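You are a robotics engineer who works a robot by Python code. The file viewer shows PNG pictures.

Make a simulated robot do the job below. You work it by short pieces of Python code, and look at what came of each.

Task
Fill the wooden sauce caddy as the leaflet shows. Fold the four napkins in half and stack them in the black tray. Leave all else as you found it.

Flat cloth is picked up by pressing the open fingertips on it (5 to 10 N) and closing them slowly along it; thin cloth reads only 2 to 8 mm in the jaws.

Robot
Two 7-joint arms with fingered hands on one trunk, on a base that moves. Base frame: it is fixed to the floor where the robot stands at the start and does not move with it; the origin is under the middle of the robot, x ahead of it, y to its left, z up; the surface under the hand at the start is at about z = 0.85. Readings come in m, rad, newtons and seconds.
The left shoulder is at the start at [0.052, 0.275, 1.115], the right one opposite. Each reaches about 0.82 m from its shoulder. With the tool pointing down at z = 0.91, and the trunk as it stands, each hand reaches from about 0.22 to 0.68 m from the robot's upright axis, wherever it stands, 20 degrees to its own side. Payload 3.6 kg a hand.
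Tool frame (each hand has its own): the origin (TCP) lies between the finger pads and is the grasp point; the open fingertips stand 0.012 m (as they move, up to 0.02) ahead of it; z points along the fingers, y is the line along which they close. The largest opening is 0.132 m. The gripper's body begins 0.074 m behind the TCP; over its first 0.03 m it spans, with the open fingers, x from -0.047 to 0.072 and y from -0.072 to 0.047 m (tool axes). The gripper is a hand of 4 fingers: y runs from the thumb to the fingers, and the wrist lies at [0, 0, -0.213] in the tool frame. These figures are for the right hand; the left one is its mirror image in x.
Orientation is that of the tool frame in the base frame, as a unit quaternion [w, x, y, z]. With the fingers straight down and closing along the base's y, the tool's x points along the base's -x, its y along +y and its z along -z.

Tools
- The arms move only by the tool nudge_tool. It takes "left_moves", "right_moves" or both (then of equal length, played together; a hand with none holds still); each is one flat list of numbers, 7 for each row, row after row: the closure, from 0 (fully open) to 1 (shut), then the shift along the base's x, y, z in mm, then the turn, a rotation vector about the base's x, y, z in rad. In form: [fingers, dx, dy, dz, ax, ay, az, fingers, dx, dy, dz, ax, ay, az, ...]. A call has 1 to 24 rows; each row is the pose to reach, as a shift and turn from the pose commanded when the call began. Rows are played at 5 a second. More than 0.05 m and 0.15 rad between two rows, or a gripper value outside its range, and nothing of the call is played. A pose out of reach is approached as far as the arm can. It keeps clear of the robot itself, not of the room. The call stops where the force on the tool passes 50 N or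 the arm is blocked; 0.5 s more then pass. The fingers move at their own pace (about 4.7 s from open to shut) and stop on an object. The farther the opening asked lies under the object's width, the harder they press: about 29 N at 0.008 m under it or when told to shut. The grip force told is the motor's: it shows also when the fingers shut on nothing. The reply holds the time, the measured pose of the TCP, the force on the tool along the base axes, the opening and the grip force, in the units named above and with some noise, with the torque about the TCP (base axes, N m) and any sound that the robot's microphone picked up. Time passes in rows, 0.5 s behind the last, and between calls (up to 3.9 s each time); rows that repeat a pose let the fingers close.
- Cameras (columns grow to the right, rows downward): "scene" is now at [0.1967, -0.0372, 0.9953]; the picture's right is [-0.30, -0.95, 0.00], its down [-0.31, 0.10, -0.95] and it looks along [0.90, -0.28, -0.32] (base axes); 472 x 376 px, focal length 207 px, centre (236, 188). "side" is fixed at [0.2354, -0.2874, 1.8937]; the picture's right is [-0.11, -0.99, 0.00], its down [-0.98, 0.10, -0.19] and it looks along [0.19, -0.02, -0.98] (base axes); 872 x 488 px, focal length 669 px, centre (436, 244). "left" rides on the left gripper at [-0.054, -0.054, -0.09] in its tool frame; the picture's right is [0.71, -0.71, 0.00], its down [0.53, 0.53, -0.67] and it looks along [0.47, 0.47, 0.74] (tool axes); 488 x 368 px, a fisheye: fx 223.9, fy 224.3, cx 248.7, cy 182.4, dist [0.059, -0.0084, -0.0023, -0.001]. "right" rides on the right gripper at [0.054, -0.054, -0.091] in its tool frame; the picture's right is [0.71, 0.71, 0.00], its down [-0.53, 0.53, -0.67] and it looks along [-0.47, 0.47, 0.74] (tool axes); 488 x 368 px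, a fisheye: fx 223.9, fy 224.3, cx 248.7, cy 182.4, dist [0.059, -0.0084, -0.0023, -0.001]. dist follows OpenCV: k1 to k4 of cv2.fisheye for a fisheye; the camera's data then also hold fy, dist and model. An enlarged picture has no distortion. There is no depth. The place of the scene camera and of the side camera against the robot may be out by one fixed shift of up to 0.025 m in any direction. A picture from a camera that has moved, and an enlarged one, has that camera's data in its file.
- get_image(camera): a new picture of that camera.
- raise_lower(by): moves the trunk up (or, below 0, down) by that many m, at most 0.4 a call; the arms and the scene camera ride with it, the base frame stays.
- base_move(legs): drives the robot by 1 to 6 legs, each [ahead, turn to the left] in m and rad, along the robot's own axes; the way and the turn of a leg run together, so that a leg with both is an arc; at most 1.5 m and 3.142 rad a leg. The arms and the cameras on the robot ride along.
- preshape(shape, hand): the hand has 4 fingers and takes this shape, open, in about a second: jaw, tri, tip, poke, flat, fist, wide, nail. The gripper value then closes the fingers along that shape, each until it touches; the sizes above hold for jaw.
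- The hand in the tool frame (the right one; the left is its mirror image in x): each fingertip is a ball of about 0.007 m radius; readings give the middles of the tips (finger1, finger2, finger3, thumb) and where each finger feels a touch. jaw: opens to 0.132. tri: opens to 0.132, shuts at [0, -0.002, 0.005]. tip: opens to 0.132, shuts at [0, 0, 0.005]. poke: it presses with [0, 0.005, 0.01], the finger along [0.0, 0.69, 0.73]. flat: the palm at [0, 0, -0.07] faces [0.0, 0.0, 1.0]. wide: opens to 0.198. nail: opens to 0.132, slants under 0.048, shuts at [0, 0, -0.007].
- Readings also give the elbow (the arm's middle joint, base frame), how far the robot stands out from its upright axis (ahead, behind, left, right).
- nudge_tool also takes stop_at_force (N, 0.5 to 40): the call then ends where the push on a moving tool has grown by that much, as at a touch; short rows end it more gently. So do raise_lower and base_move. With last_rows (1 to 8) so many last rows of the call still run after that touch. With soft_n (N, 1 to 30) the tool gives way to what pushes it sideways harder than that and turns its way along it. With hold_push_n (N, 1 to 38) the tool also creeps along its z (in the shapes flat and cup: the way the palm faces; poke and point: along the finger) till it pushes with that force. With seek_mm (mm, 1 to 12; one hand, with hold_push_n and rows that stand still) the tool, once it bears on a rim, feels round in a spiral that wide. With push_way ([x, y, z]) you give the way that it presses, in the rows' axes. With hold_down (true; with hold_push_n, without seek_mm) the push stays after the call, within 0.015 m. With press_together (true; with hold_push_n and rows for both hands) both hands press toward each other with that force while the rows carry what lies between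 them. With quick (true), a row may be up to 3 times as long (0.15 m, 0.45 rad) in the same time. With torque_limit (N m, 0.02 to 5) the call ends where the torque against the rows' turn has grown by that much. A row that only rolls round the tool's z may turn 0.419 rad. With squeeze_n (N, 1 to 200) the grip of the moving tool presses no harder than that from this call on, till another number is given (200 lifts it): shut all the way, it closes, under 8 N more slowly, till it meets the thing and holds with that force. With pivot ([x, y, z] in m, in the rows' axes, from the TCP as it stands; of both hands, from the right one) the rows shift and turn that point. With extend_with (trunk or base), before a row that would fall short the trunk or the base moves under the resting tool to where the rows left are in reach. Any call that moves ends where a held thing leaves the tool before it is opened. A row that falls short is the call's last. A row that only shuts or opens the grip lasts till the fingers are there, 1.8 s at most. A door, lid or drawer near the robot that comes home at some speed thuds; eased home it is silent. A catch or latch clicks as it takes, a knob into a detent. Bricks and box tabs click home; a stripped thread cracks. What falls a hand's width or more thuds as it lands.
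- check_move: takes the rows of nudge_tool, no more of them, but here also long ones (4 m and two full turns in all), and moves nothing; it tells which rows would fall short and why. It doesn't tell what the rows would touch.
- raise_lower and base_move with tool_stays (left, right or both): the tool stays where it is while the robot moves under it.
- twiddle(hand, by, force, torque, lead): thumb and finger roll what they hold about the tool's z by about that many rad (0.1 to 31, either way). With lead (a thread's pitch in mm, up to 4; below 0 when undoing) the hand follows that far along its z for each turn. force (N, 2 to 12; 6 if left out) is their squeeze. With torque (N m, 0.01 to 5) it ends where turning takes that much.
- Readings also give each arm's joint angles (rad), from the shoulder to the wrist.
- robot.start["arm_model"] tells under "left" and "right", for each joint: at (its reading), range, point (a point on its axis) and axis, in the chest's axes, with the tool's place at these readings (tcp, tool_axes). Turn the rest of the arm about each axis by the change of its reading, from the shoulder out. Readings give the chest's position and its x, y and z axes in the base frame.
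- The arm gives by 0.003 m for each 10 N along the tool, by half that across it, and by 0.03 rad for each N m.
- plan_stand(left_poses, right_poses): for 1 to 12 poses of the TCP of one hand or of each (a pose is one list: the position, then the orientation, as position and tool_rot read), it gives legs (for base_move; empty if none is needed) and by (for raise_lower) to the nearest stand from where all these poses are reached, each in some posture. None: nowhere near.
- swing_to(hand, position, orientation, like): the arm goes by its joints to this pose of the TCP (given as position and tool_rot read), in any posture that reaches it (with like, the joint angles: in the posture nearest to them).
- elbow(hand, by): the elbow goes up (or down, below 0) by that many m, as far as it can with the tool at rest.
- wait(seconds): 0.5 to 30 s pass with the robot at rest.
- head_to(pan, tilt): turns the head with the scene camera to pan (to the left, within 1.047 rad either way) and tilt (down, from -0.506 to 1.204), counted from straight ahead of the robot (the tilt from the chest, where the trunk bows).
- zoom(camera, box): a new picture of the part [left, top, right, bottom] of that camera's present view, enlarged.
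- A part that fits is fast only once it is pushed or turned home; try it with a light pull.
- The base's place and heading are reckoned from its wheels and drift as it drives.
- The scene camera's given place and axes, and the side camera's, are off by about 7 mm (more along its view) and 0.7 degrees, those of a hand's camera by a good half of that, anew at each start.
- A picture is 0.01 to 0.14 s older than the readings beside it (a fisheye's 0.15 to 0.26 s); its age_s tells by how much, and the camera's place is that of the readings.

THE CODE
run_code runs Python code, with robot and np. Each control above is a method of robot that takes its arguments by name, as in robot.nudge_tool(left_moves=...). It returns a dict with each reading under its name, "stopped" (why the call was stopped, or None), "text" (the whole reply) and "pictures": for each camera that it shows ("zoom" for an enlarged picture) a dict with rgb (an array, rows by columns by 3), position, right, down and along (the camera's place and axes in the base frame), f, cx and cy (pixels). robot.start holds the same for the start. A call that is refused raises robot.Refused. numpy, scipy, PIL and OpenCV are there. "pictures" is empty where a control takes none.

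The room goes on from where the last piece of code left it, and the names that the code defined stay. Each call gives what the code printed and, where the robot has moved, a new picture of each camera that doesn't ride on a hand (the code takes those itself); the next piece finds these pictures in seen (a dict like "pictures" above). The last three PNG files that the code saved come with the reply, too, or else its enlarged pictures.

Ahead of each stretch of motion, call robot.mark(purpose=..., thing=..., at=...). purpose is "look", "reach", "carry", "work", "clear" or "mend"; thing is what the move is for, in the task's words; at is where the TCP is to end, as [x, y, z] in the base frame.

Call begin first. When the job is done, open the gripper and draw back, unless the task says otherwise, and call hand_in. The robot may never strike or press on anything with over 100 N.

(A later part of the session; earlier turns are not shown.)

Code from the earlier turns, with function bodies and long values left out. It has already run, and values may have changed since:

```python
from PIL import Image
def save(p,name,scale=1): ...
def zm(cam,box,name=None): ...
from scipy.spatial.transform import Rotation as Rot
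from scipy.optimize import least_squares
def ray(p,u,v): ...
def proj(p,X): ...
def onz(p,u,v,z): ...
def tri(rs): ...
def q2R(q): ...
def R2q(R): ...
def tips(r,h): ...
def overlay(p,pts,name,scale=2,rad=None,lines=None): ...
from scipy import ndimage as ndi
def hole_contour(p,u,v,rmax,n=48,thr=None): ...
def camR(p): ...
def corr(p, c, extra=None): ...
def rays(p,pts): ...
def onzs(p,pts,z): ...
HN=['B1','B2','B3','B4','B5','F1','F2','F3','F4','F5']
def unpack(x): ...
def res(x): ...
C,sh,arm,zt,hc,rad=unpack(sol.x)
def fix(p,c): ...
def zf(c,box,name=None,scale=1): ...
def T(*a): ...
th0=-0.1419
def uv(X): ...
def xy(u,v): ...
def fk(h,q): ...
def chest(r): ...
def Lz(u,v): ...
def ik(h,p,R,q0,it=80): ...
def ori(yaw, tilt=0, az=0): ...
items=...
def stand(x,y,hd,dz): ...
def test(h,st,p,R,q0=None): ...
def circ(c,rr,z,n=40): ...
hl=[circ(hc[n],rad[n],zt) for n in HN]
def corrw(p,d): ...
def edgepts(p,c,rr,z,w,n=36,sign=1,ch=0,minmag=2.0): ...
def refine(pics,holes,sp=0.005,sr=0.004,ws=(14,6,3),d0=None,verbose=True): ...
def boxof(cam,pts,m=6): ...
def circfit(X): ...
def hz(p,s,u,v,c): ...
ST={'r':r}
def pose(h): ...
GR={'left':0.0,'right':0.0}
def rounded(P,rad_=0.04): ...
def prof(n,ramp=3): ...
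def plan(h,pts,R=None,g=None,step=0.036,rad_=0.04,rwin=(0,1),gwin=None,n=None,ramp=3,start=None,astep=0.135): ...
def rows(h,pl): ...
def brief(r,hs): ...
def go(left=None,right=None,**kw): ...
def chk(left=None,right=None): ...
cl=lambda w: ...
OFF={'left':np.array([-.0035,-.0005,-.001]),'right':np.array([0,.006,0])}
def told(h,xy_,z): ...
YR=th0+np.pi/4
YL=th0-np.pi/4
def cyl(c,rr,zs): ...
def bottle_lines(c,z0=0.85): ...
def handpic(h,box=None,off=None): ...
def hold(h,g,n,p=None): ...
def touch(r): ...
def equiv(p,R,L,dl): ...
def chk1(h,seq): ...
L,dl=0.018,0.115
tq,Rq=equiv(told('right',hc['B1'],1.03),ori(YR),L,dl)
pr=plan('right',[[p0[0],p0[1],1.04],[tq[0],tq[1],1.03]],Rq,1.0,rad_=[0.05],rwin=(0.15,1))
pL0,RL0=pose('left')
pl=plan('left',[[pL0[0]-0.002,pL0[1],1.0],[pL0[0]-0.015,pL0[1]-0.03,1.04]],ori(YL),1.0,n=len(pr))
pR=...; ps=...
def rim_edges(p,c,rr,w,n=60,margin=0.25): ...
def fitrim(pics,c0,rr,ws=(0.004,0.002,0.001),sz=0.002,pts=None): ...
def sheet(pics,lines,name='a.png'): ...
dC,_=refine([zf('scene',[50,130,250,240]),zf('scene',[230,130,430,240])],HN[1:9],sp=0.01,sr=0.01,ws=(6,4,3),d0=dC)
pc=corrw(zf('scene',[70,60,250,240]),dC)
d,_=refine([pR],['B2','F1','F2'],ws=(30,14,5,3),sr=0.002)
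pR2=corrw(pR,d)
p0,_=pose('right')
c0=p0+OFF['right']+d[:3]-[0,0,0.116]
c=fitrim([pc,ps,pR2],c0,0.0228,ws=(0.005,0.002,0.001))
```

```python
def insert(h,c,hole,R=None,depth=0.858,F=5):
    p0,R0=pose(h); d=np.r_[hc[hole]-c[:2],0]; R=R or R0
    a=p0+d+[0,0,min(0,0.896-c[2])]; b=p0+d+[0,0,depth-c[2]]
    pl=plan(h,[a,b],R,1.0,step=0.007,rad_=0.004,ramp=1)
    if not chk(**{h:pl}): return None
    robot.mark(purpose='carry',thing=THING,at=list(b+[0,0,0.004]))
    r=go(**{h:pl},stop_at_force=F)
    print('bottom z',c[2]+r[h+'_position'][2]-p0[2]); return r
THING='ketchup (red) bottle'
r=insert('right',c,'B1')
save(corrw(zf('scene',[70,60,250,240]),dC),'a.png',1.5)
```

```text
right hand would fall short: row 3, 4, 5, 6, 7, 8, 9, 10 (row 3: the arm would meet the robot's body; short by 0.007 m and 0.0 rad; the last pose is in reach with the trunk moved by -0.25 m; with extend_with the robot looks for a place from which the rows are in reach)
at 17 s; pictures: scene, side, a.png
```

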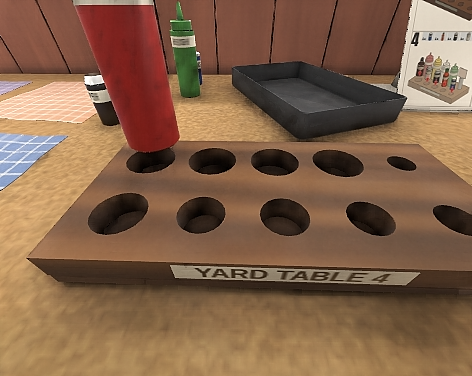

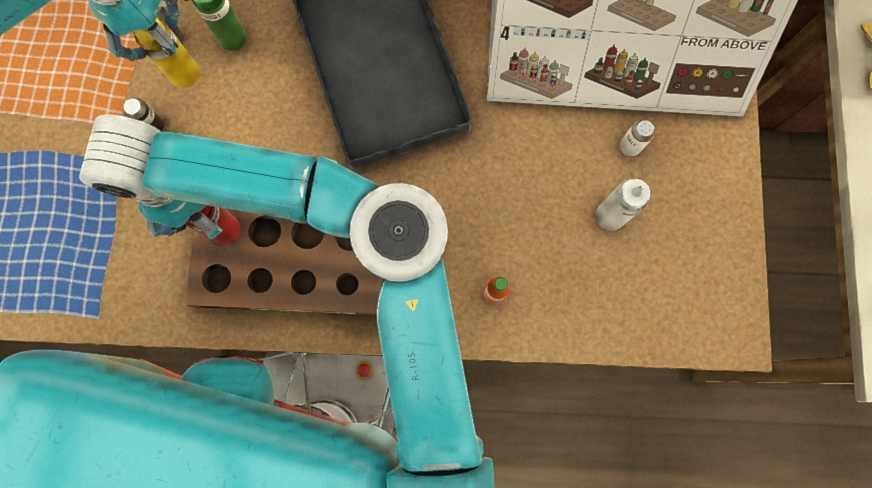

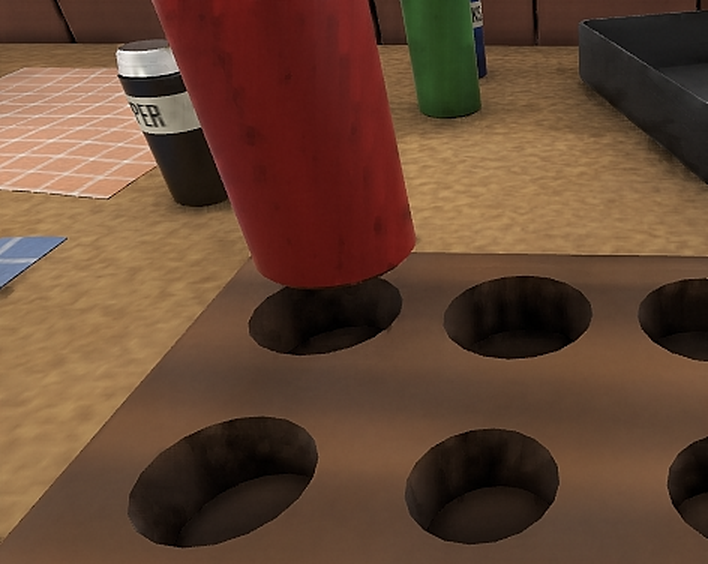

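```python
def insert(h,c,hole,dR=None,depth=0.858,F=5,run=True):
    p0,R0=pose(h); dR=dR or Rot.identity(); arm_=dR.apply(p0-c)
    a=np.r_[hc[hole],min(c[2],0.896)]+arm_; b=np.r_[hc[hole],depth]+arm_
    la=np.linalg.norm(a-p0); fr=max(0.05,la/(la+np.linalg.norm(b-a)))
    pl=plan(h,[a,b],dR*R0,1.0,step=0.007,rad_=0.004,ramp=1,rwin=(0,fr))
    if not chk(**{h:pl}): return None
    if not run: return pl
    robot.mark(purpose='carry',thing=THING,at=list(b+[0,0,0.004]))
    r=go(**{h:pl},stop_at_force=F)
    print('bottom z',r[h+'_position'][2]-arm_[2]); return r
for a in (0.025,0.035,0.045,0.06):
    print(a)
    if insert('right',c,'B1',Rot.from_rotvec([a*.99,-a*.14,0]),run=False): break
a+=0.005
r=insert('right',c,'B1',Rot.from_rotvec([a*.99,-a*.14,0]))
save(corrw(zf('scene',[70,60,250,240]),dC),'a.png',1.5)
```

```text
0.025
every row is in reach
every row is in reach
right t 20.0 pos [0.4839, 0.0003, 0.9813] zdir [ 0.006  0.025 -1.   ] yaw 0.649 F [-0.1, 0.2, -0.6] w 0.0426 grip 7.9 q [1.723, 0.003, -1.278, 1.325, -1.534, 1.522, 2.211]
STOPPED stopped in row 10 (right hand): the force on the tool changed by as much as was asked; the commanded pose now lies on the row's line, as far along as the tool got
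left_touch: [[-0.0228, 0.0009, 0.0051], [-0.0006, 0.0245, 0.0056], [0.024, 0.0007, 0.0048], [0.0011, -0.0219, 0.0052]]
right_touch: [[0.0224, 0.0004, 0.0057], [-0.0004, 0.0243, 0.0047], [-0.0242, -0.0001, 0.005], [-0.0001, -0.0233, 0.0051]]
right joints allow a turn about the tool's z of: [0.698, -5.061]
stopped in row 10 (right hand): the force on the tool changed by as much as was asked; the commanded pose now lies on the row's line, as far along as the tool got
bottom z 0.8644711404125155
at 20 s; pictures: scene, side, a.png
```

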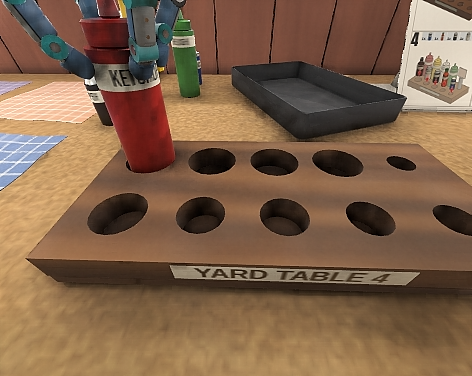

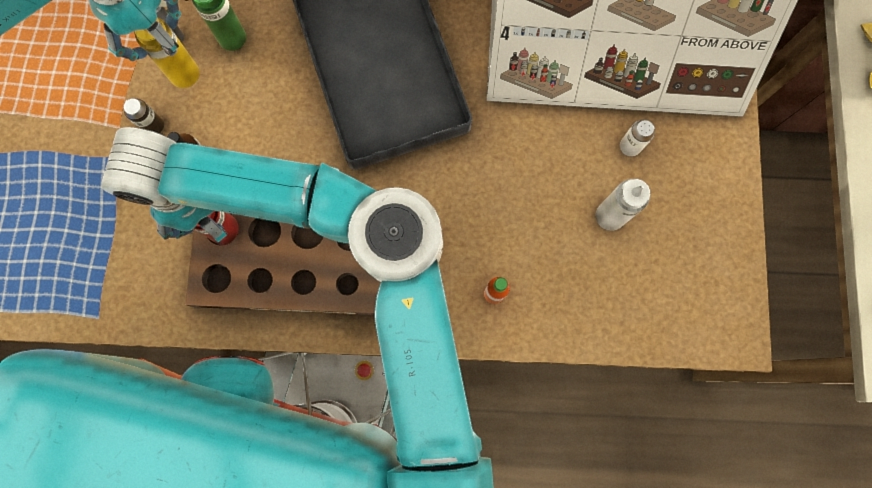

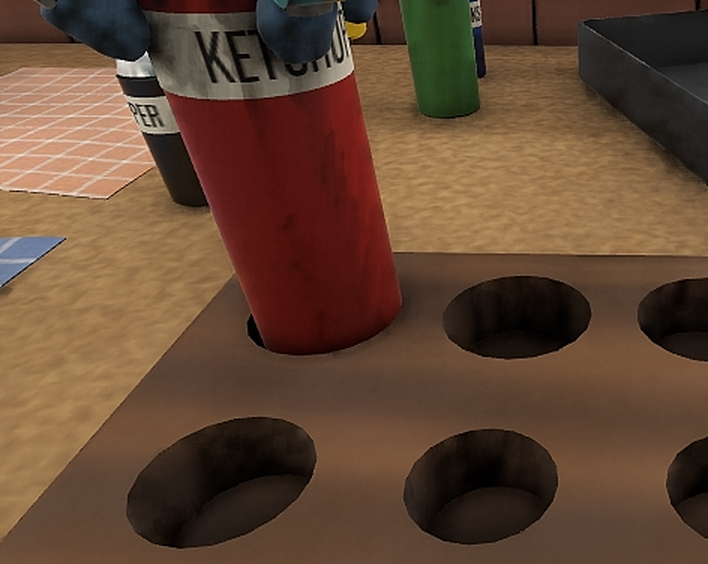

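```python
def pad(pl,n,front=False,h=None):
    if front: return hold(h,GR[h],n-len(pl))+pl
    return pl+[pl[-1]]*(n-len(pl))
def release(h,w,n=3):
    r=go(**{h:hold(h,cl(w),n)}); return r
robot.mark(purpose='clear',thing='ketchup (red) bottle',at=list(pose('right')[0]+[0,0,0.09]))
OFF['right']=np.array([-.002,.007,0]); OFF['left']=np.array([-.0045,-.0007,-.001])
p0,R0=pose('right'); tg=told('right',items['white'],1.045)
pr=hold('right',cl(0.075),3); 
pr+=plan('right',[p0+[0,-0.002,0.10],[tg[0],tg[1],1.085],tg],ori(YR),cl(0.075),rad_=[0.03,0.04],step=0.044,rwin=(0.1,0.9))
pL0,_=pose('left'); tl=told('left',hc['B2'],1.015)
pl=plan('left',[[0.60,-0.06,1.045],[tl[0],tl[1],1.04],tl],ori(YL),1.0,rad_=[0.08,0.025],n=12)
pl=pad(pl,len(pr),True,'left');print(len(pr),len(pl))
if chk(pl,pr):
    r=go(pl,pr)
```

```text
22 22
every row is in reach
left t 25.9 pos [0.4737, -0.0599, 1.0164] zdir [-0.002  0.005 -1.   ] yaw -0.922 F [0.0, -0.2, -2.3] w 0.0429 grip 8.0 q [1.536, 0.721, -1.182, 2.053, -1.463, 1.623, -0.483]
right t 25.9 pos [0.4526, -0.6007, 1.0454] zdir [-0.001  0.008 -1.   ] yaw 0.647 F [-0.1, -0.1, 0.2] w 0.0746 grip 0.0 q [1.321, 1.234, -1.042, 1.351, -1.51, 1.721, 0.972]
left_touch: [[-0.0233, 0.0009, 0.0053], [-0.0009, 0.0249, 0.0051], [0.0246, 0.0009, 0.005], [0.0013, -0.0214, 0.0044]]
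left joints allow a turn about the tool's z of: [2.443, -3.491]
right joints allow a turn about the tool's z of: [1.92, -3.84]
at 26 s; pictures: scene, side
```

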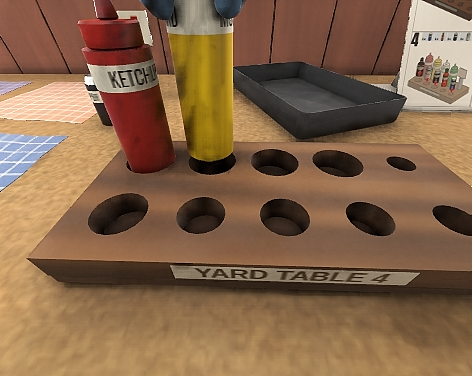

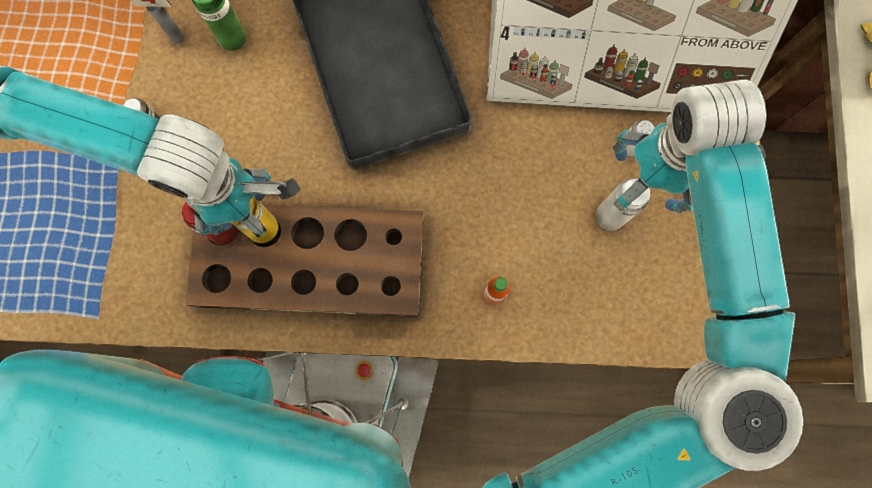

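```python
def campose(cam):
    p=fix(robot.get_image(camera=cam)['pictures'][cam],cam)
    return corrw(p,dC) if cam=='scene' else p
def zoomat(cam,X,m):
    p=campose(cam); u=proj(p,X); dist=np.linalg.norm(np.array(X)-p['position']); k=m*p['f']/dist
    Hh,Ww=p['rgb'].shape[:2]; k=min(k,Hh/2-1)
    cu=np.clip(u[0],k,Ww-k);cv=np.clip(u[1],k,Hh-k)
    q=zf(cam,[float(cu-k),float(cv-k),float(cu+k),float(cv+k)])
    return corrw(q,dC) if cam=='scene' else q
def recaddy(free):
    global hl
    p=zf('side',[175,180,455,337]); d,_=refine([p],free,sp=0.003,sr=1e-5,ws=(5,3),verbose=False)
    print('caddy shift mm',(-d[:3]*1000).round(2)); return d
def measure(h,drop,rr,hole,free,hand=False,ws=(0.004,0.002,0.001)):
    p0,R0=pose(h); c0=p0+OFF[h]+(np.array(drop) if hasattr(drop,'__len__') else np.array([0,0,-drop]))
    pics=[zoomat('scene',c0,0.06),zoomat('side',c0,0.05)]
    if hand:
        ph=corrw(zoomat(h,c0,0.085),np.r_[OFF[h],0,0,0]); d,_=refine([ph],hand,ws=(20,10,5,3),sr=0.002); pics.append(corrw(ph,d))
    c=fitrim(pics,c0,rr,ws=ws); print('guess',c0,'to hole',hc[hole]-c[:2])
    sheet(pics,[circ(hc[n],rad[n],zt) for n in HN]+[circ(c,rr,c[2])]); return c
recaddy(['B3','B4','B5','F1','F2','F3','F4','F5'])
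c=measure('left',0.1175,0.0228,'B2',None)
pR=handpic('right',[170,70,330,230]);overlay(pR,[],'b.png',1.5,lines=bottle_lines(items['white']))
```

```text
caddy shift mm [ 0.   -0.   -0.05]
rim [ 0.4718 -0.0607  0.8998] n [23, 24] med mm 0.1
guess [ 0.4692 -0.0606  0.8979] to hole [-0.0026 -0.0002]
at 26 s; pictures: a.png, b.png
```

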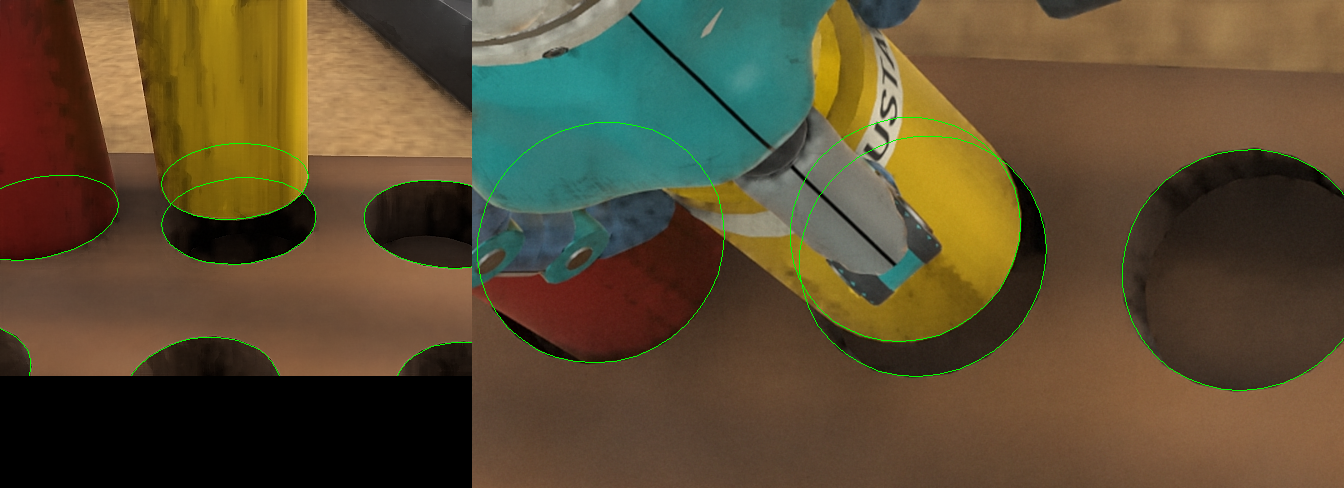

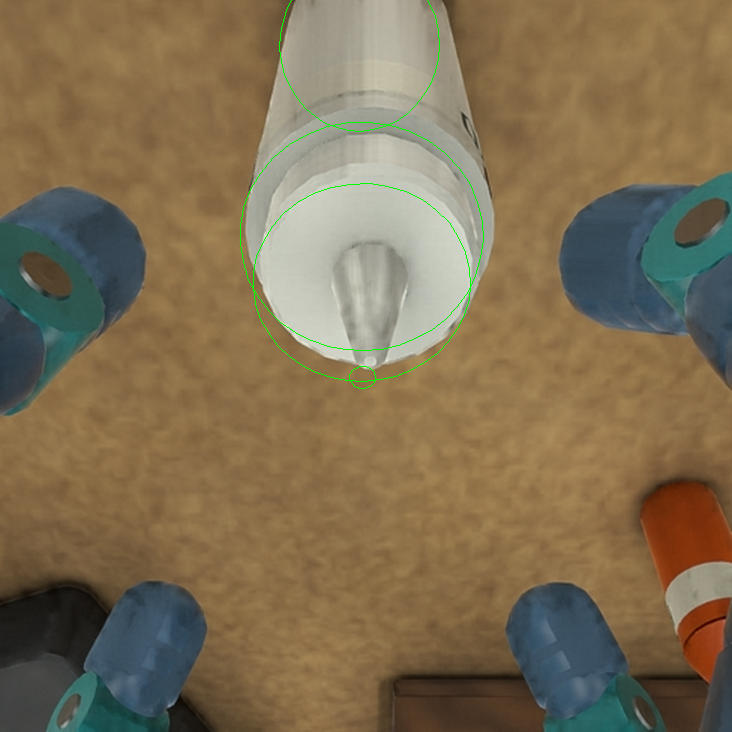

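```python
THING='mustard (yellow) bottle'
r=insert('left',c,'B2',depth=0.859)
a=onz(pR,370/1.5,361/1.5,1.0155);b=onz(pR,369/1.5,268/1.5,.989);print(a,b,items['white']);cW=(a[:2]+b[:2])/2
OFF['left']=np.array([-.005,-.001,-.001])
for t in (0.1,0.15,0.2,0.25):
    tg=told('left',items['green'],0.964)
    print(t,chk1('left',[(tg+[-0.1,0,0.1],ori(YL,t,th0)),(tg+[-0.08*np.sin(t),0,0.08],ori(YL,t,th0)),(tg+[0,0,0.06],ori(YL,t,th0)),(tg,ori(YL,t,th0))]))
```

```text
every row is in reach
left t 28.3 pos [0.4708, -0.0606, 0.9816] zdir [-0.003  0.004 -1.   ] yaw -0.922 F [-0.1, -0.2, -1.1] w 0.043 grip 8.3 q [1.478, 0.7, -1.232, 2.066, -1.548, 1.583, -0.473]
STOPPED stopped in row 7 (left hand): the force on the tool changed by as much as was asked; the commanded pose now lies on the row's line, as far along as the tool got
left_touch: [[-0.0235, 0.0011, 0.0049], [-0.0007, 0.0248, 0.0052], [0.0241, 0.0007, 0.005], [0.0011, -0.0216, 0.0057]]
left joints allow a turn about the tool's z of: [2.443, -3.491]
stopped in row 7 (left hand): the force on the tool changed by as much as was asked; the commanded pose now lies on the row's line, as far along as the tool got
bottom z 0.8649922525973095
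[ 0.4485 -0.5969  1.0155] [ 0.4482 -0.5984  0.989 ] (0.45, -0.5944)
0.1 every row is in reach
0.15 every row is in reach
0.2 every row is in reach
0.25 every row is in reach
at 28 s; pictures: scene, side
```

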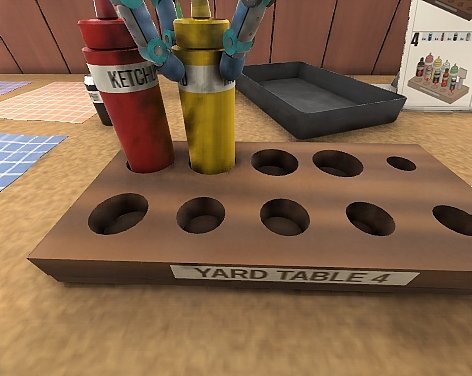

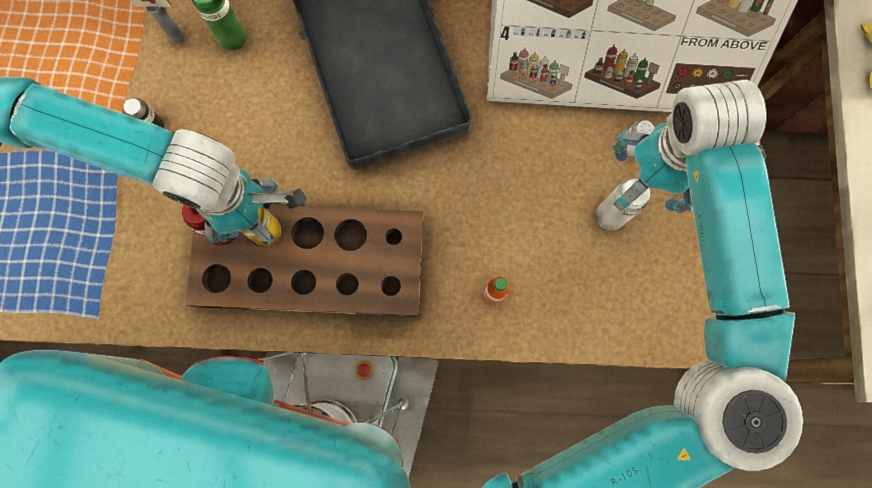

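```python
RG=ori(YL,0.14,th0)
p0,R0=pose('left'); tg=told('left',items['green'],1.045)
pl=hold('left',cl(0.075),3)+plan('left',[p0+[0,0,0.10],[tg[0]-0.01,tg[1],1.08],tg],RG,cl(0.075),rad_=[0.03,0.04],step=0.042,rwin=(0.2,0.85))
gR=told('right',cW,0.966)
pr=plan('right',[[gR[0],gR[1],1.02],gR],ori(YR),cl(0.066),n=6,ramp=2)
pr+=[(1.0,gR,ori(YR))]*(len(pl)-6)
if chk(pl,pr):
    robot.mark(purpose='reach',thing='mayo (white) bottle and relish (green) bottle',at=list(gR))
    r=go(pl,pr,squeeze_n=8)
    pL=handpic('left',[150,50,330,230]);overlay(pL,[],'b.png',1.5,lines=bottle_lines(items['green'])+cyl(items['blue'],.013,[.85,.923]))
```

```text
every row is in reach
left t 32.2 pos [0.8163, -0.0136, 1.0449] zdir [ 0.137 -0.02  -0.99 ] yaw -0.933 F [-0.3, 0.0, 0.2] w 0.0744 grip 0.0 q [1.597, 0.609, -1.204, 0.71, -1.655, 1.581, -1.726]
right t 32.2 pos [0.4505, -0.6048, 0.966] zdir [ 0.002  0.001 -1.   ] yaw 0.649 F [0.0, 0.2, 0.0] w 0.0427 grip 7.9 q [1.18, 1.216, -1.073, 1.388, -1.569, 1.56, 0.976]
right_touch: [[0.024, 0.0008, 0.0053], [0.001, 0.0254, 0.0046], [-0.0235, -0.0005, 0.0054], [-0.0008, -0.0215, 0.0049]]
left joints allow a turn about the tool's z of: [1.222, -4.712]
right joints allow a turn about the tool's z of: [1.92, -3.84]
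at 32 s; pictures: scene, side, b.png
```

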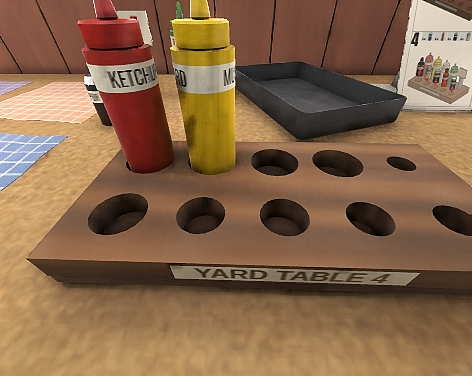

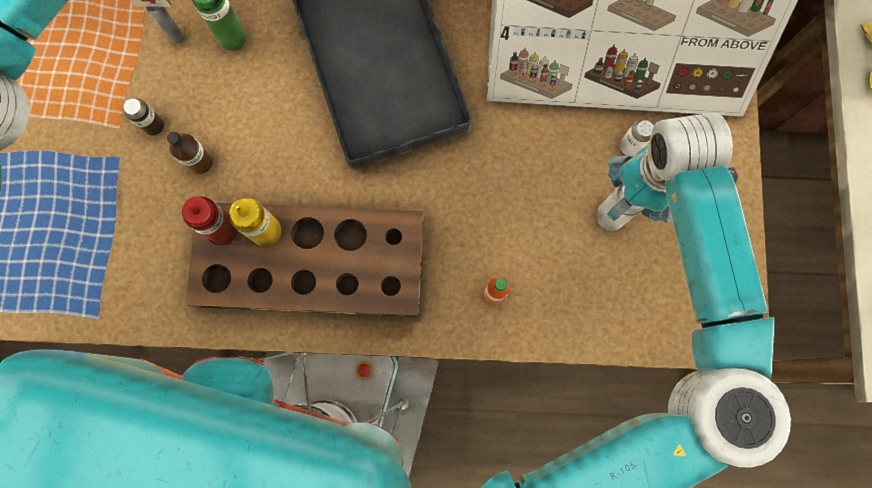

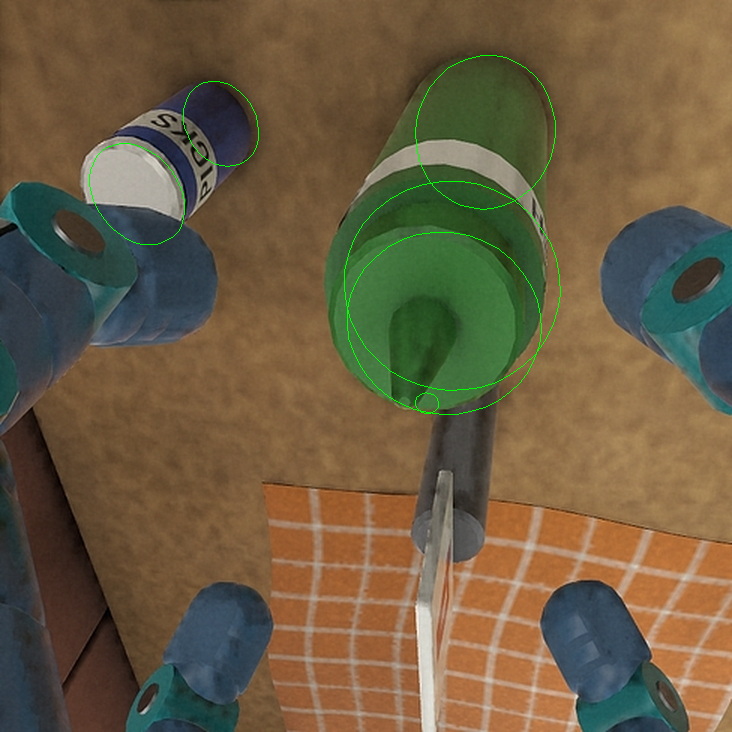

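```python
a=onz(pL,405/1.5,402/1.5,1.0155);b=onz(pL,427/1.5,319/1.5,.989);print(a,b,items['green']);cG=(a[:2]+b[:2])/2
dLfar=np.array(items['green'])-cG; print(dLfar)
print('sign post top',onz(pL,449/1.5,533/1.5,.949),'blue top',onz(pL,134/1.5,190/1.5,.923))
cSign=onz(pL,449/1.5,533/1.5,.949)[:2]; cBlue=onz(pL,134/1.5,190/1.5,.923)[:2]
OFF['right']=np.array([-.005,.002,0])
p0,_=pose('right'); tg=told('right',hc['B3'],1.015)
pr=plan('right',[[p0[0],p0[1],1.04],[tg[0],tg[1],1.04],tg],ori(YR),1.0,rad_=[0.05,0.03],step=0.042)
gL=told('left',cG,0.9645)
pl=plan('left',[[gL[0],gL[1],1.02],gL],RG,cl(0.068),n=6,ramp=2)
pl+=[(1.0,gL,RG)]*(len(pr)-6)
if chk(pl,pr):
    robot.mark(purpose='carry',thing='mayo (white) bottle',at=list(tg))
    r=go(pl,pr,squeeze_n=8)
    c=measure('right',0.117,0.0228,'B3',None)
```

```text
[ 0.8149 -0.0153  1.0155] [ 0.8138 -0.0178  0.989 ] (0.811, -0.0151)
[-0.0033  0.0015]
sign post top [0.8231 0.0705 0.949 ] blue top [ 0.8993 -0.0307  0.923 ]
every row is in reach
left t 35.9 pos [0.8195, -0.0161, 0.9654] zdir [ 0.144 -0.02  -0.989] yaw -0.915 F [-0.2, -0.5, 0.8] w 0.0419 grip 8.1 q [1.48, 0.576, -1.236, 0.726, -1.689, 1.447, -1.688]
right t 35.9 pos [0.4655, -0.1264, 1.0153] zdir [ 0.003 -0.001 -1.   ] yaw 0.639 F [0.1, -0.2, -2.1] w 0.0426 grip 8.3 q [1.597, 0.372, -1.169, 1.712, -1.538, 1.669, 2.225]
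left_touch: [[-0.0213, 0.0002, 0.0036], [-0.0004, 0.0245, 0.0046], [0.0263, 0.0004, 0.0053], [0.0002, -0.0221, 0.0068]]
right_touch: [[0.0246, 0.0006, 0.0054], [0.0011, 0.0266, 0.0051], [-0.0226, 0.0, 0.0047], [-0.0009, -0.0217, 0.0045]]
left joints allow a turn about the tool's z of: [1.222, -4.712]
right joints allow a turn about the tool's z of: [0.698, -5.236]
rim [ 0.4585 -0.1243  0.8993] n [23, 24] med mm 0.2
guess [ 0.4605 -0.1244  0.8983] to hole [ 0.0015 -0.0007]
at 36 s; pictures: scene, side, a.png
```

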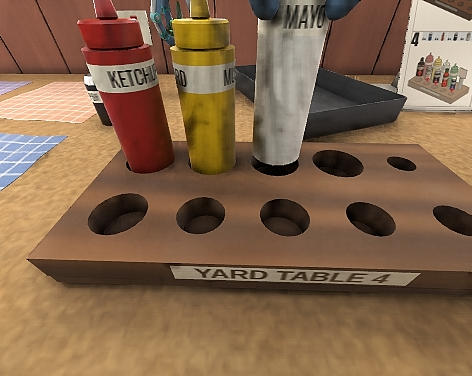

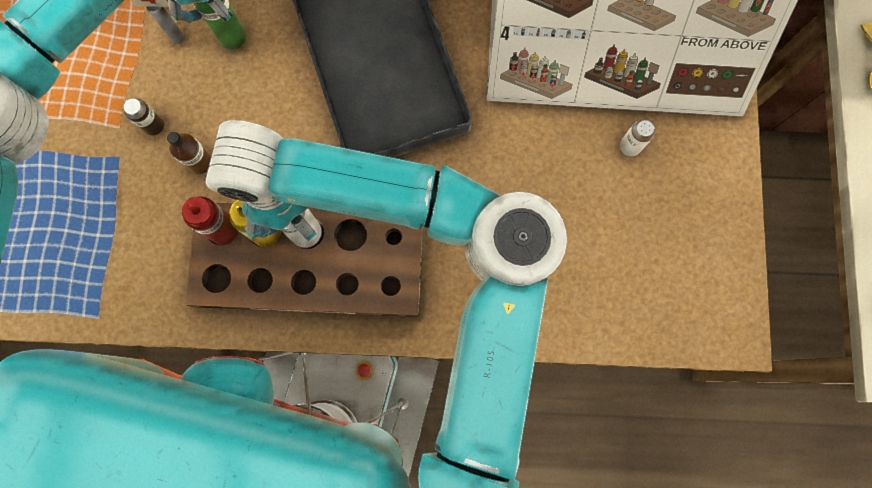

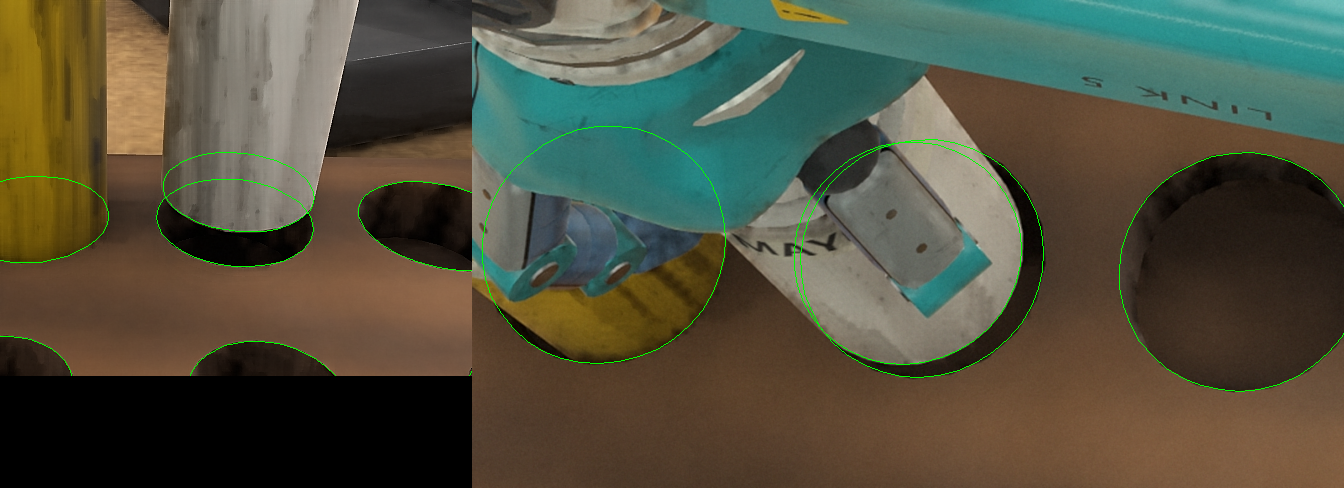

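```python
THING='mayo (white) bottle'
r=insert('right',c,'B3',depth=0.860)
OFF['right']=np.array([-.001,.010,0])
for t in (0,0.05,0.1,0.15):
    tg=told('right',items['salt'],0.912)
    print(t,chk1('right',[(tg+[-0.05,0.2,0.15],ori(YR,t,th0)),(tg+[0,0,0.06],ori(YR,t,th0)),(tg,ori(YR,t,th0))]))
cpn,cRn=chest(ST['r']); st=(cpn,cRn)
print(test('right',st,tg,ori(YR),ST['r']['right_joint angles']))
```

```text
every row is in reach
right t 38.3 pos [0.4665, -0.1281, 0.9808] zdir [ 0.003 -0.001 -1.   ] yaw 0.641 F [-0.4, -0.4, 0.7] w 0.0434 grip 8.4 q [1.545, 0.36, -1.222, 1.716, -1.599, 1.621, 2.218]
STOPPED stopped in row 7 (right hand): the force on the tool changed by as much as was asked; the commanded pose now lies on the row's line, as far along as the tool got
left_touch: [[-0.0224, -0.0002, 0.004], [-0.0005, 0.0252, 0.0052], [0.0264, 0.0003, 0.0057], [-0.0006, -0.022, 0.0056]]
right_touch: [[0.0238, 0.0011, 0.0051], [0.001, 0.0261, 0.005], [-0.024, 0.0008, 0.005], [-0.0012, -0.0218, 0.0055]]
right joints allow a turn about the tool's z of: [0.873, -5.061]
stopped in row 7 (right hand): the force on the tool changed by as much as was asked; the commanded pose now lies on the row's line, as far along as the tool got
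bottom z 0.8647525054217975
0 right hand would fall short: row 2, 3 (row 2: the arm is stretched; short by 0.018 m and 0.0 rad; no clear posture reaches the last pose from here; it
0.05 right hand would fall short: row 2, 3 (row 2: the arm is stretched; short by 0.005 m and 0.0 rad; the last pose is in reach with the trunk moved by -0
0.1 every row is in reach
0.15 every row is in reach
(array([ 1.384 ,  0.6108, -1.242 ,  0.1933, -1.5709,  1.4431,  0.4072]), np.float64(0.011280638286727086), np.float64(0.026459722875235826))
at 38 s; pictures: scene, side
```

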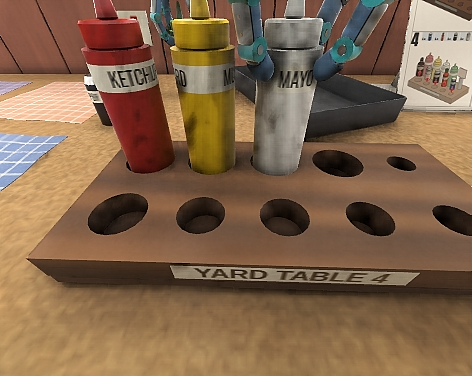

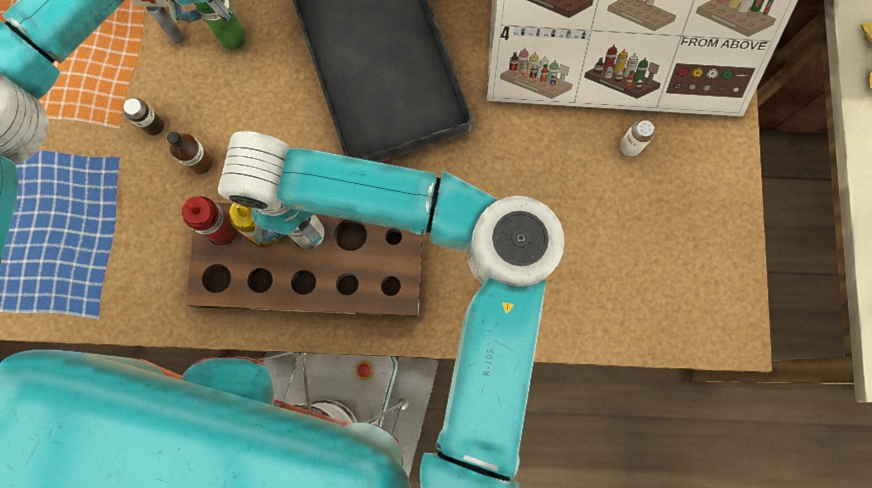

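```python
RS=ori(YR,0.11,th0)
t=np.r_[hc['F2'],0.925]+[0.005,0.002,0]
print(chk1('right',[(t+[-0.02,-0.2,0.07],RS),(t+[0,0,0.06],RS),(t,RS)]))
p0,R0=pose('right'); tg=told('right',items['salt'],0.965)
pr=hold('right',cl(0.07),3)+plan('right',[p0+[0,0,0.10],[tg[0]-0.02,tg[1]+0.02,1.04],tg],RS,cl(0.066),rad_=[0.03,0.07],step=0.044,rwin=(0.2,0.85))
pL0,RL0=pose('left'); OFF['left']=np.array([-.003,-.001,0]); tl=told('left',hc['B4'],1.014)
pl=plan('left',[[pL0[0]-0.004,pL0[1],1.045],[tl[0]+0.10,tl[1]-0.02,1.045],[tl[0],tl[1],1.04],tl],RG,1.0,rad_=[0.04,0.08,0.02],step=0.044,n=len(pr)-5)
pl=pad(pl,len(pr),True,'left');print(len(pr),len(pl))
if chk(pl,pr):
    robot.mark(purpose='carry',thing='relish (green) bottle',at=list(tl))
    r=go(pl,pr)
    c=measure('left',0.1155,0.0228,'B4',None,ws=(0.007,0.003,0.001))
    pR=handpic('right',[170,50,330,210]);overlay(pR,[],'b.png',1.5,lines=cyl(items['salt'],.017,[.85,.917])+cyl(items['salt'],.0115,[.9286]))
```

```text
every row is in reach
21 21
every row is in reach
left t 44.0 pos [0.4534, -0.188, 1.0146] zdir [ 0.136 -0.019 -0.991] yaw -0.92 F [-0.2, -0.4, -2.0] w 0.0416 grip 7.5 q [1.649, 0.309, -1.222, 1.689, -1.639, 1.66, -0.436]
right t 44.0 pos [0.5611, -0.6523, 0.9643] zdir [ 0.099 -0.013 -0.995] yaw 0.644 F [-0.1, 0.1, 0.2] w 0.0656 grip 0.0 q [1.395, 0.775, -1.157, 0.473, -1.611, 1.47, 0.532]
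left_touch: [[-0.0225, 0.0004, 0.005], [0.0003, 0.0257, 0.0045], [0.0244, -0.0004, 0.0066], [0.0, -0.022, 0.0059]]
left joints allow a turn about the tool's z of: [2.443, -3.491]
right joints allow a turn about the tool's z of: [2.443, -3.491]
rim [ 0.4527 -0.1864  0.8995] n [23, 21] med mm 0.21
guess [ 0.4504 -0.189   0.8991] to hole [-0.0019 -0.0029]
at 44 s; pictures: scene, side, a.png, b.png
```

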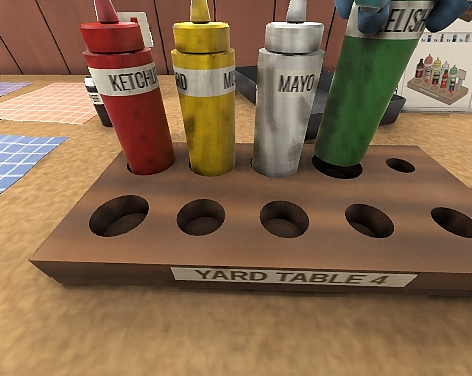

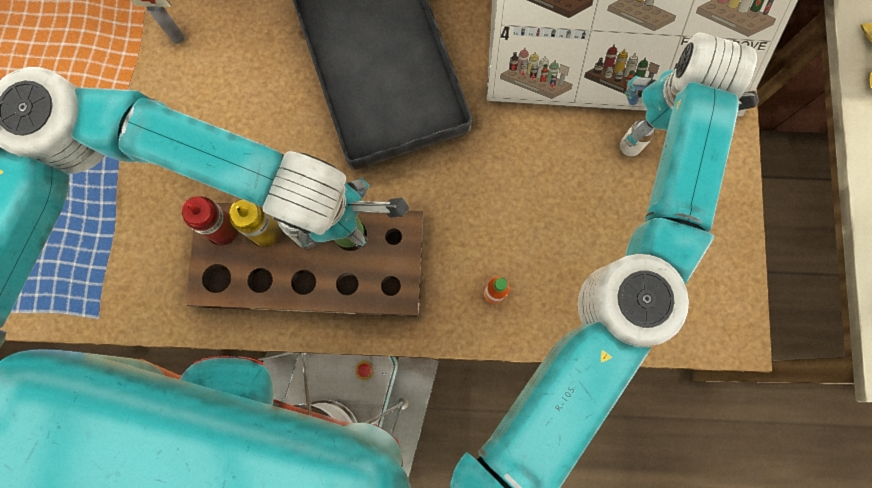

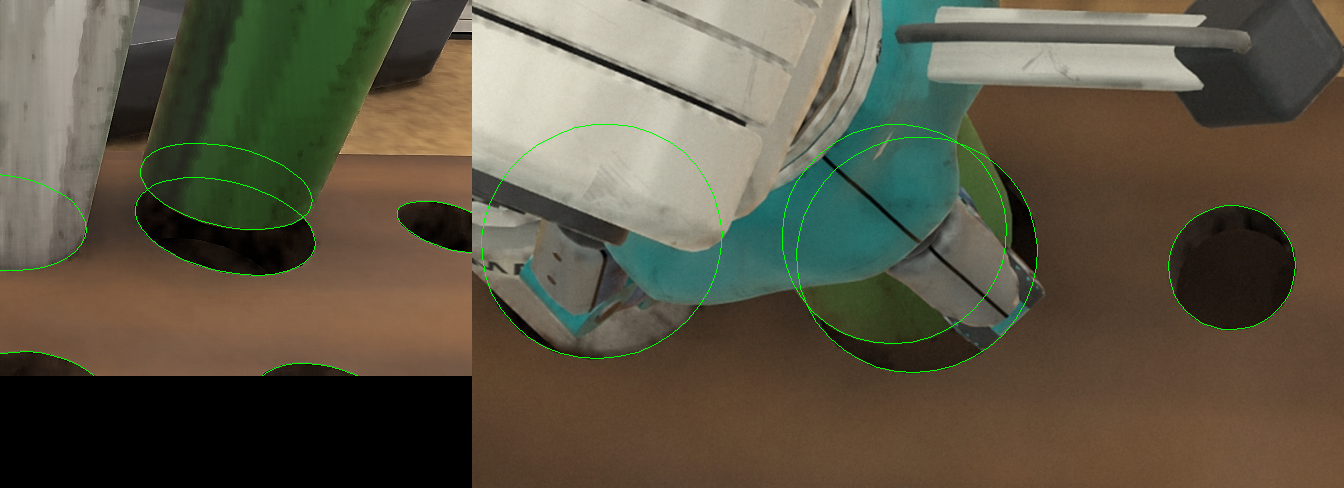

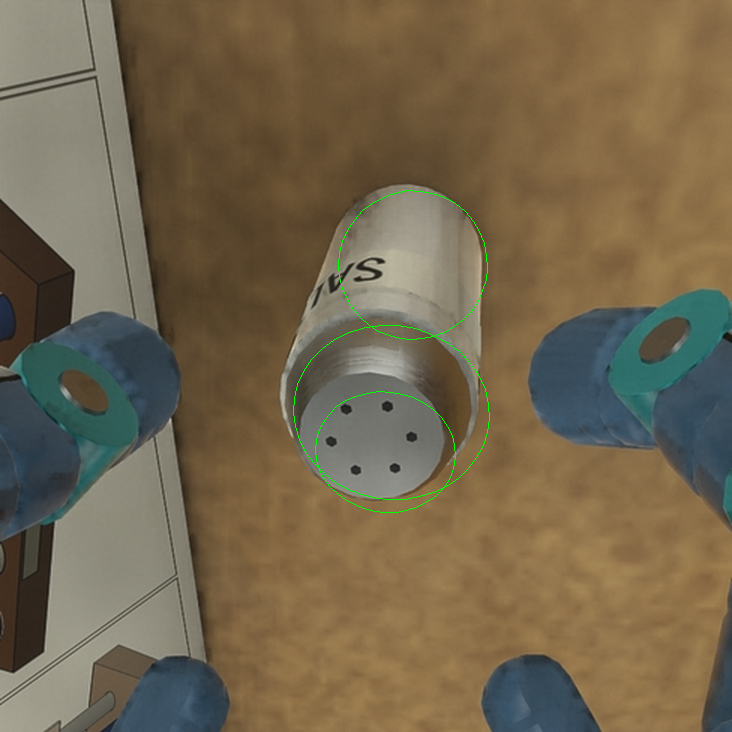

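```python
c=measure('left',c-pose('left')[0]-OFF['left'],0.0228,'B4',None,hand=['B5','F4','F3','F5'],ws=(0.002,0.001))
```

```text
fit [ 2.716   1.2049 -0.7689] [-0.0007 -0.0001  0.0021] n 108 med 0.12931120531980458
rim [ 0.4529 -0.187   0.8992] n [23, 20, 19] med mm 0.22
guess [ 0.4527 -0.1864  0.8995] to hole [-0.002  -0.0022]
at 44 s; pictures: a.png
```

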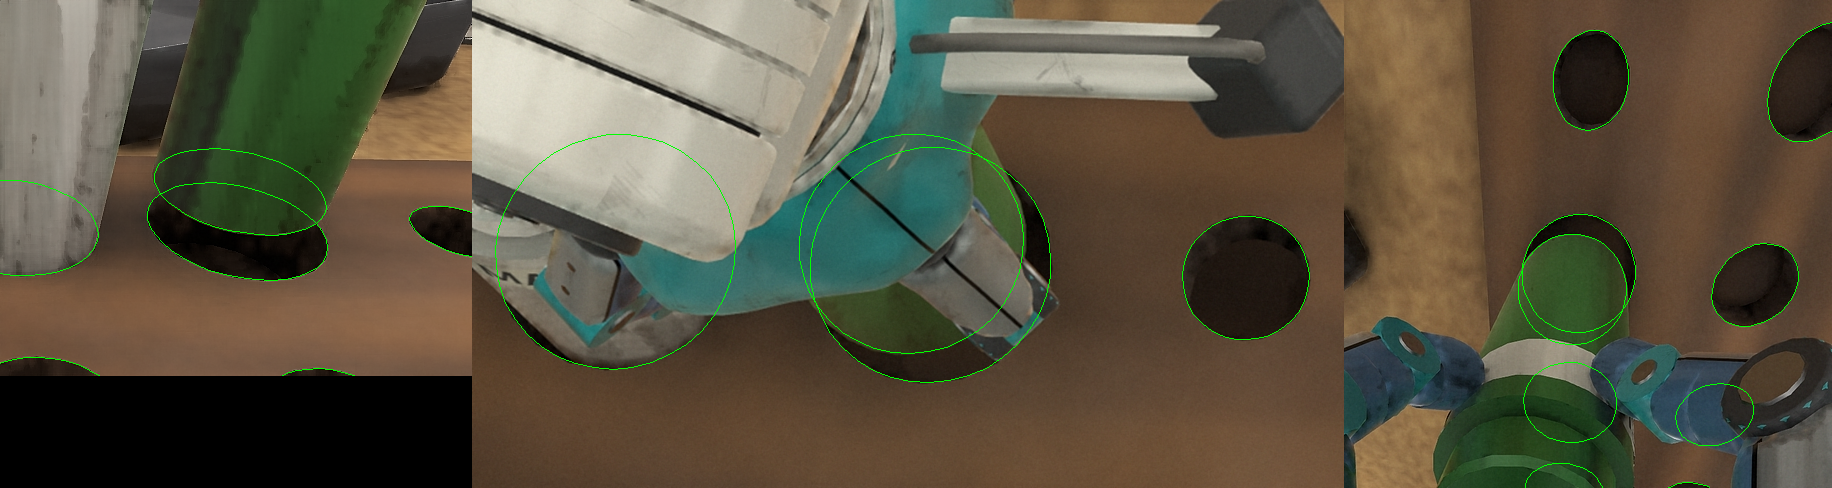

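```python
THING='relish (green) bottle'
r=insert('left',c,'B4',depth=0.860)
zb=r['left_position'][2]
if zb<0.984:
    a=onz(pR,371.5/1.5,438/1.5,.9286);print(a,items['salt']);cS=a[:2]
    OFF['left']=np.array([-.008,.001,-.001])
    RSg=ori(YL+0.04,0.04,th0)
    p0,R0=pose('left'); tg=told('left',items['sign'],1.035)
    pl=hold('left',cl(0.07),3)+plan('left',[p0+[0,0,0.095],[tg[0]-0.01,tg[1]-0.005,1.065],tg],RSg,cl(0.055),rad_=[0.03,0.04],step=0.044,rwin=(0.2,0.85),gwin=0.3)
    gR=told('right',cS,0.9125)
    pr=plan('right',[[gR[0],gR[1],0.95],gR],RS,cl(0.058),n=6,ramp=2)
    pr+=[(1.0,gR,RS)]*(len(pl)-6)
    if chk(pl,pr):
        robot.mark(purpose='reach',thing='table number sign and salt shaker',at=list(tg))
        r=go(pl,pr,squeeze_n=8)
        pL=handpic('left',[150,30,330,210]);overlay(pL,[],'b.png',1.5,lines=cyl(items['sign'],.011,[.85,.949])+[[[0.8247,0.1032,1.003],[0.8188,0.0478,1.003]]])
```

```text
every row is in reach
left t 46.5 pos [0.452, -0.1908, 0.9792] zdir [ 0.136 -0.019 -0.991] yaw -0.92 F [-0.2, -0.4, 0.4] w 0.0414 grip 7.7 q [1.6, 0.286, -1.278, 1.686, -1.698, 1.611, -0.428]
STOPPED stopped in row 7 (left hand): the force on the tool changed by as much as was asked; the commanded pose now lies on the row's line, as far along as the tool got
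left_touch: [[-0.0228, -0.0004, 0.0037], [-0.0001, 0.0247, 0.0048], [0.0256, 0.0, 0.0046], [-0.0001, -0.0238, 0.0061]]
left joints allow a turn about the tool's z of: [2.443, -3.491]
stopped in row 7 (left hand): the force on the tool changed by as much as was asked; the commanded pose now lies on the row's line, as far along as the tool got
bottom z 0.8638318392778208
[ 0.5618 -0.6462  0.9286] (0.56, -0.6428)
every row is in reach
left t 50.7 pos [0.829, 0.0751, 1.0354] zdir [ 0.041 -0.011 -0.999] yaw -0.891 F [0.0, -0.3, 0.6] w 0.0549 grip 0.1 q [1.529, 0.744, -1.173, 0.686, -1.618, 1.649, -1.848]
right t 50.7 pos [0.563, -0.6567, 0.9117] zdir [ 0.108 -0.014 -0.994] yaw 0.643 F [0.0, 0.2, -0.1] w 0.0307 grip 7.9 q [1.353, 0.654, -1.155, 0.257, -1.604, 1.374, 0.408]
right_touch: [[0.0178, 0.0001, 0.0051], [0.0001, 0.0194, 0.005], [-0.0183, -0.0007, 0.0051], [-0.0004, -0.0163, 0.0054]]
left joints allow a turn about the tool's z of: [1.047, -4.887]
right joints allow a turn about the tool's z of: [2.618, -3.491]
at 51 s; pictures: scene, side, b.png
```

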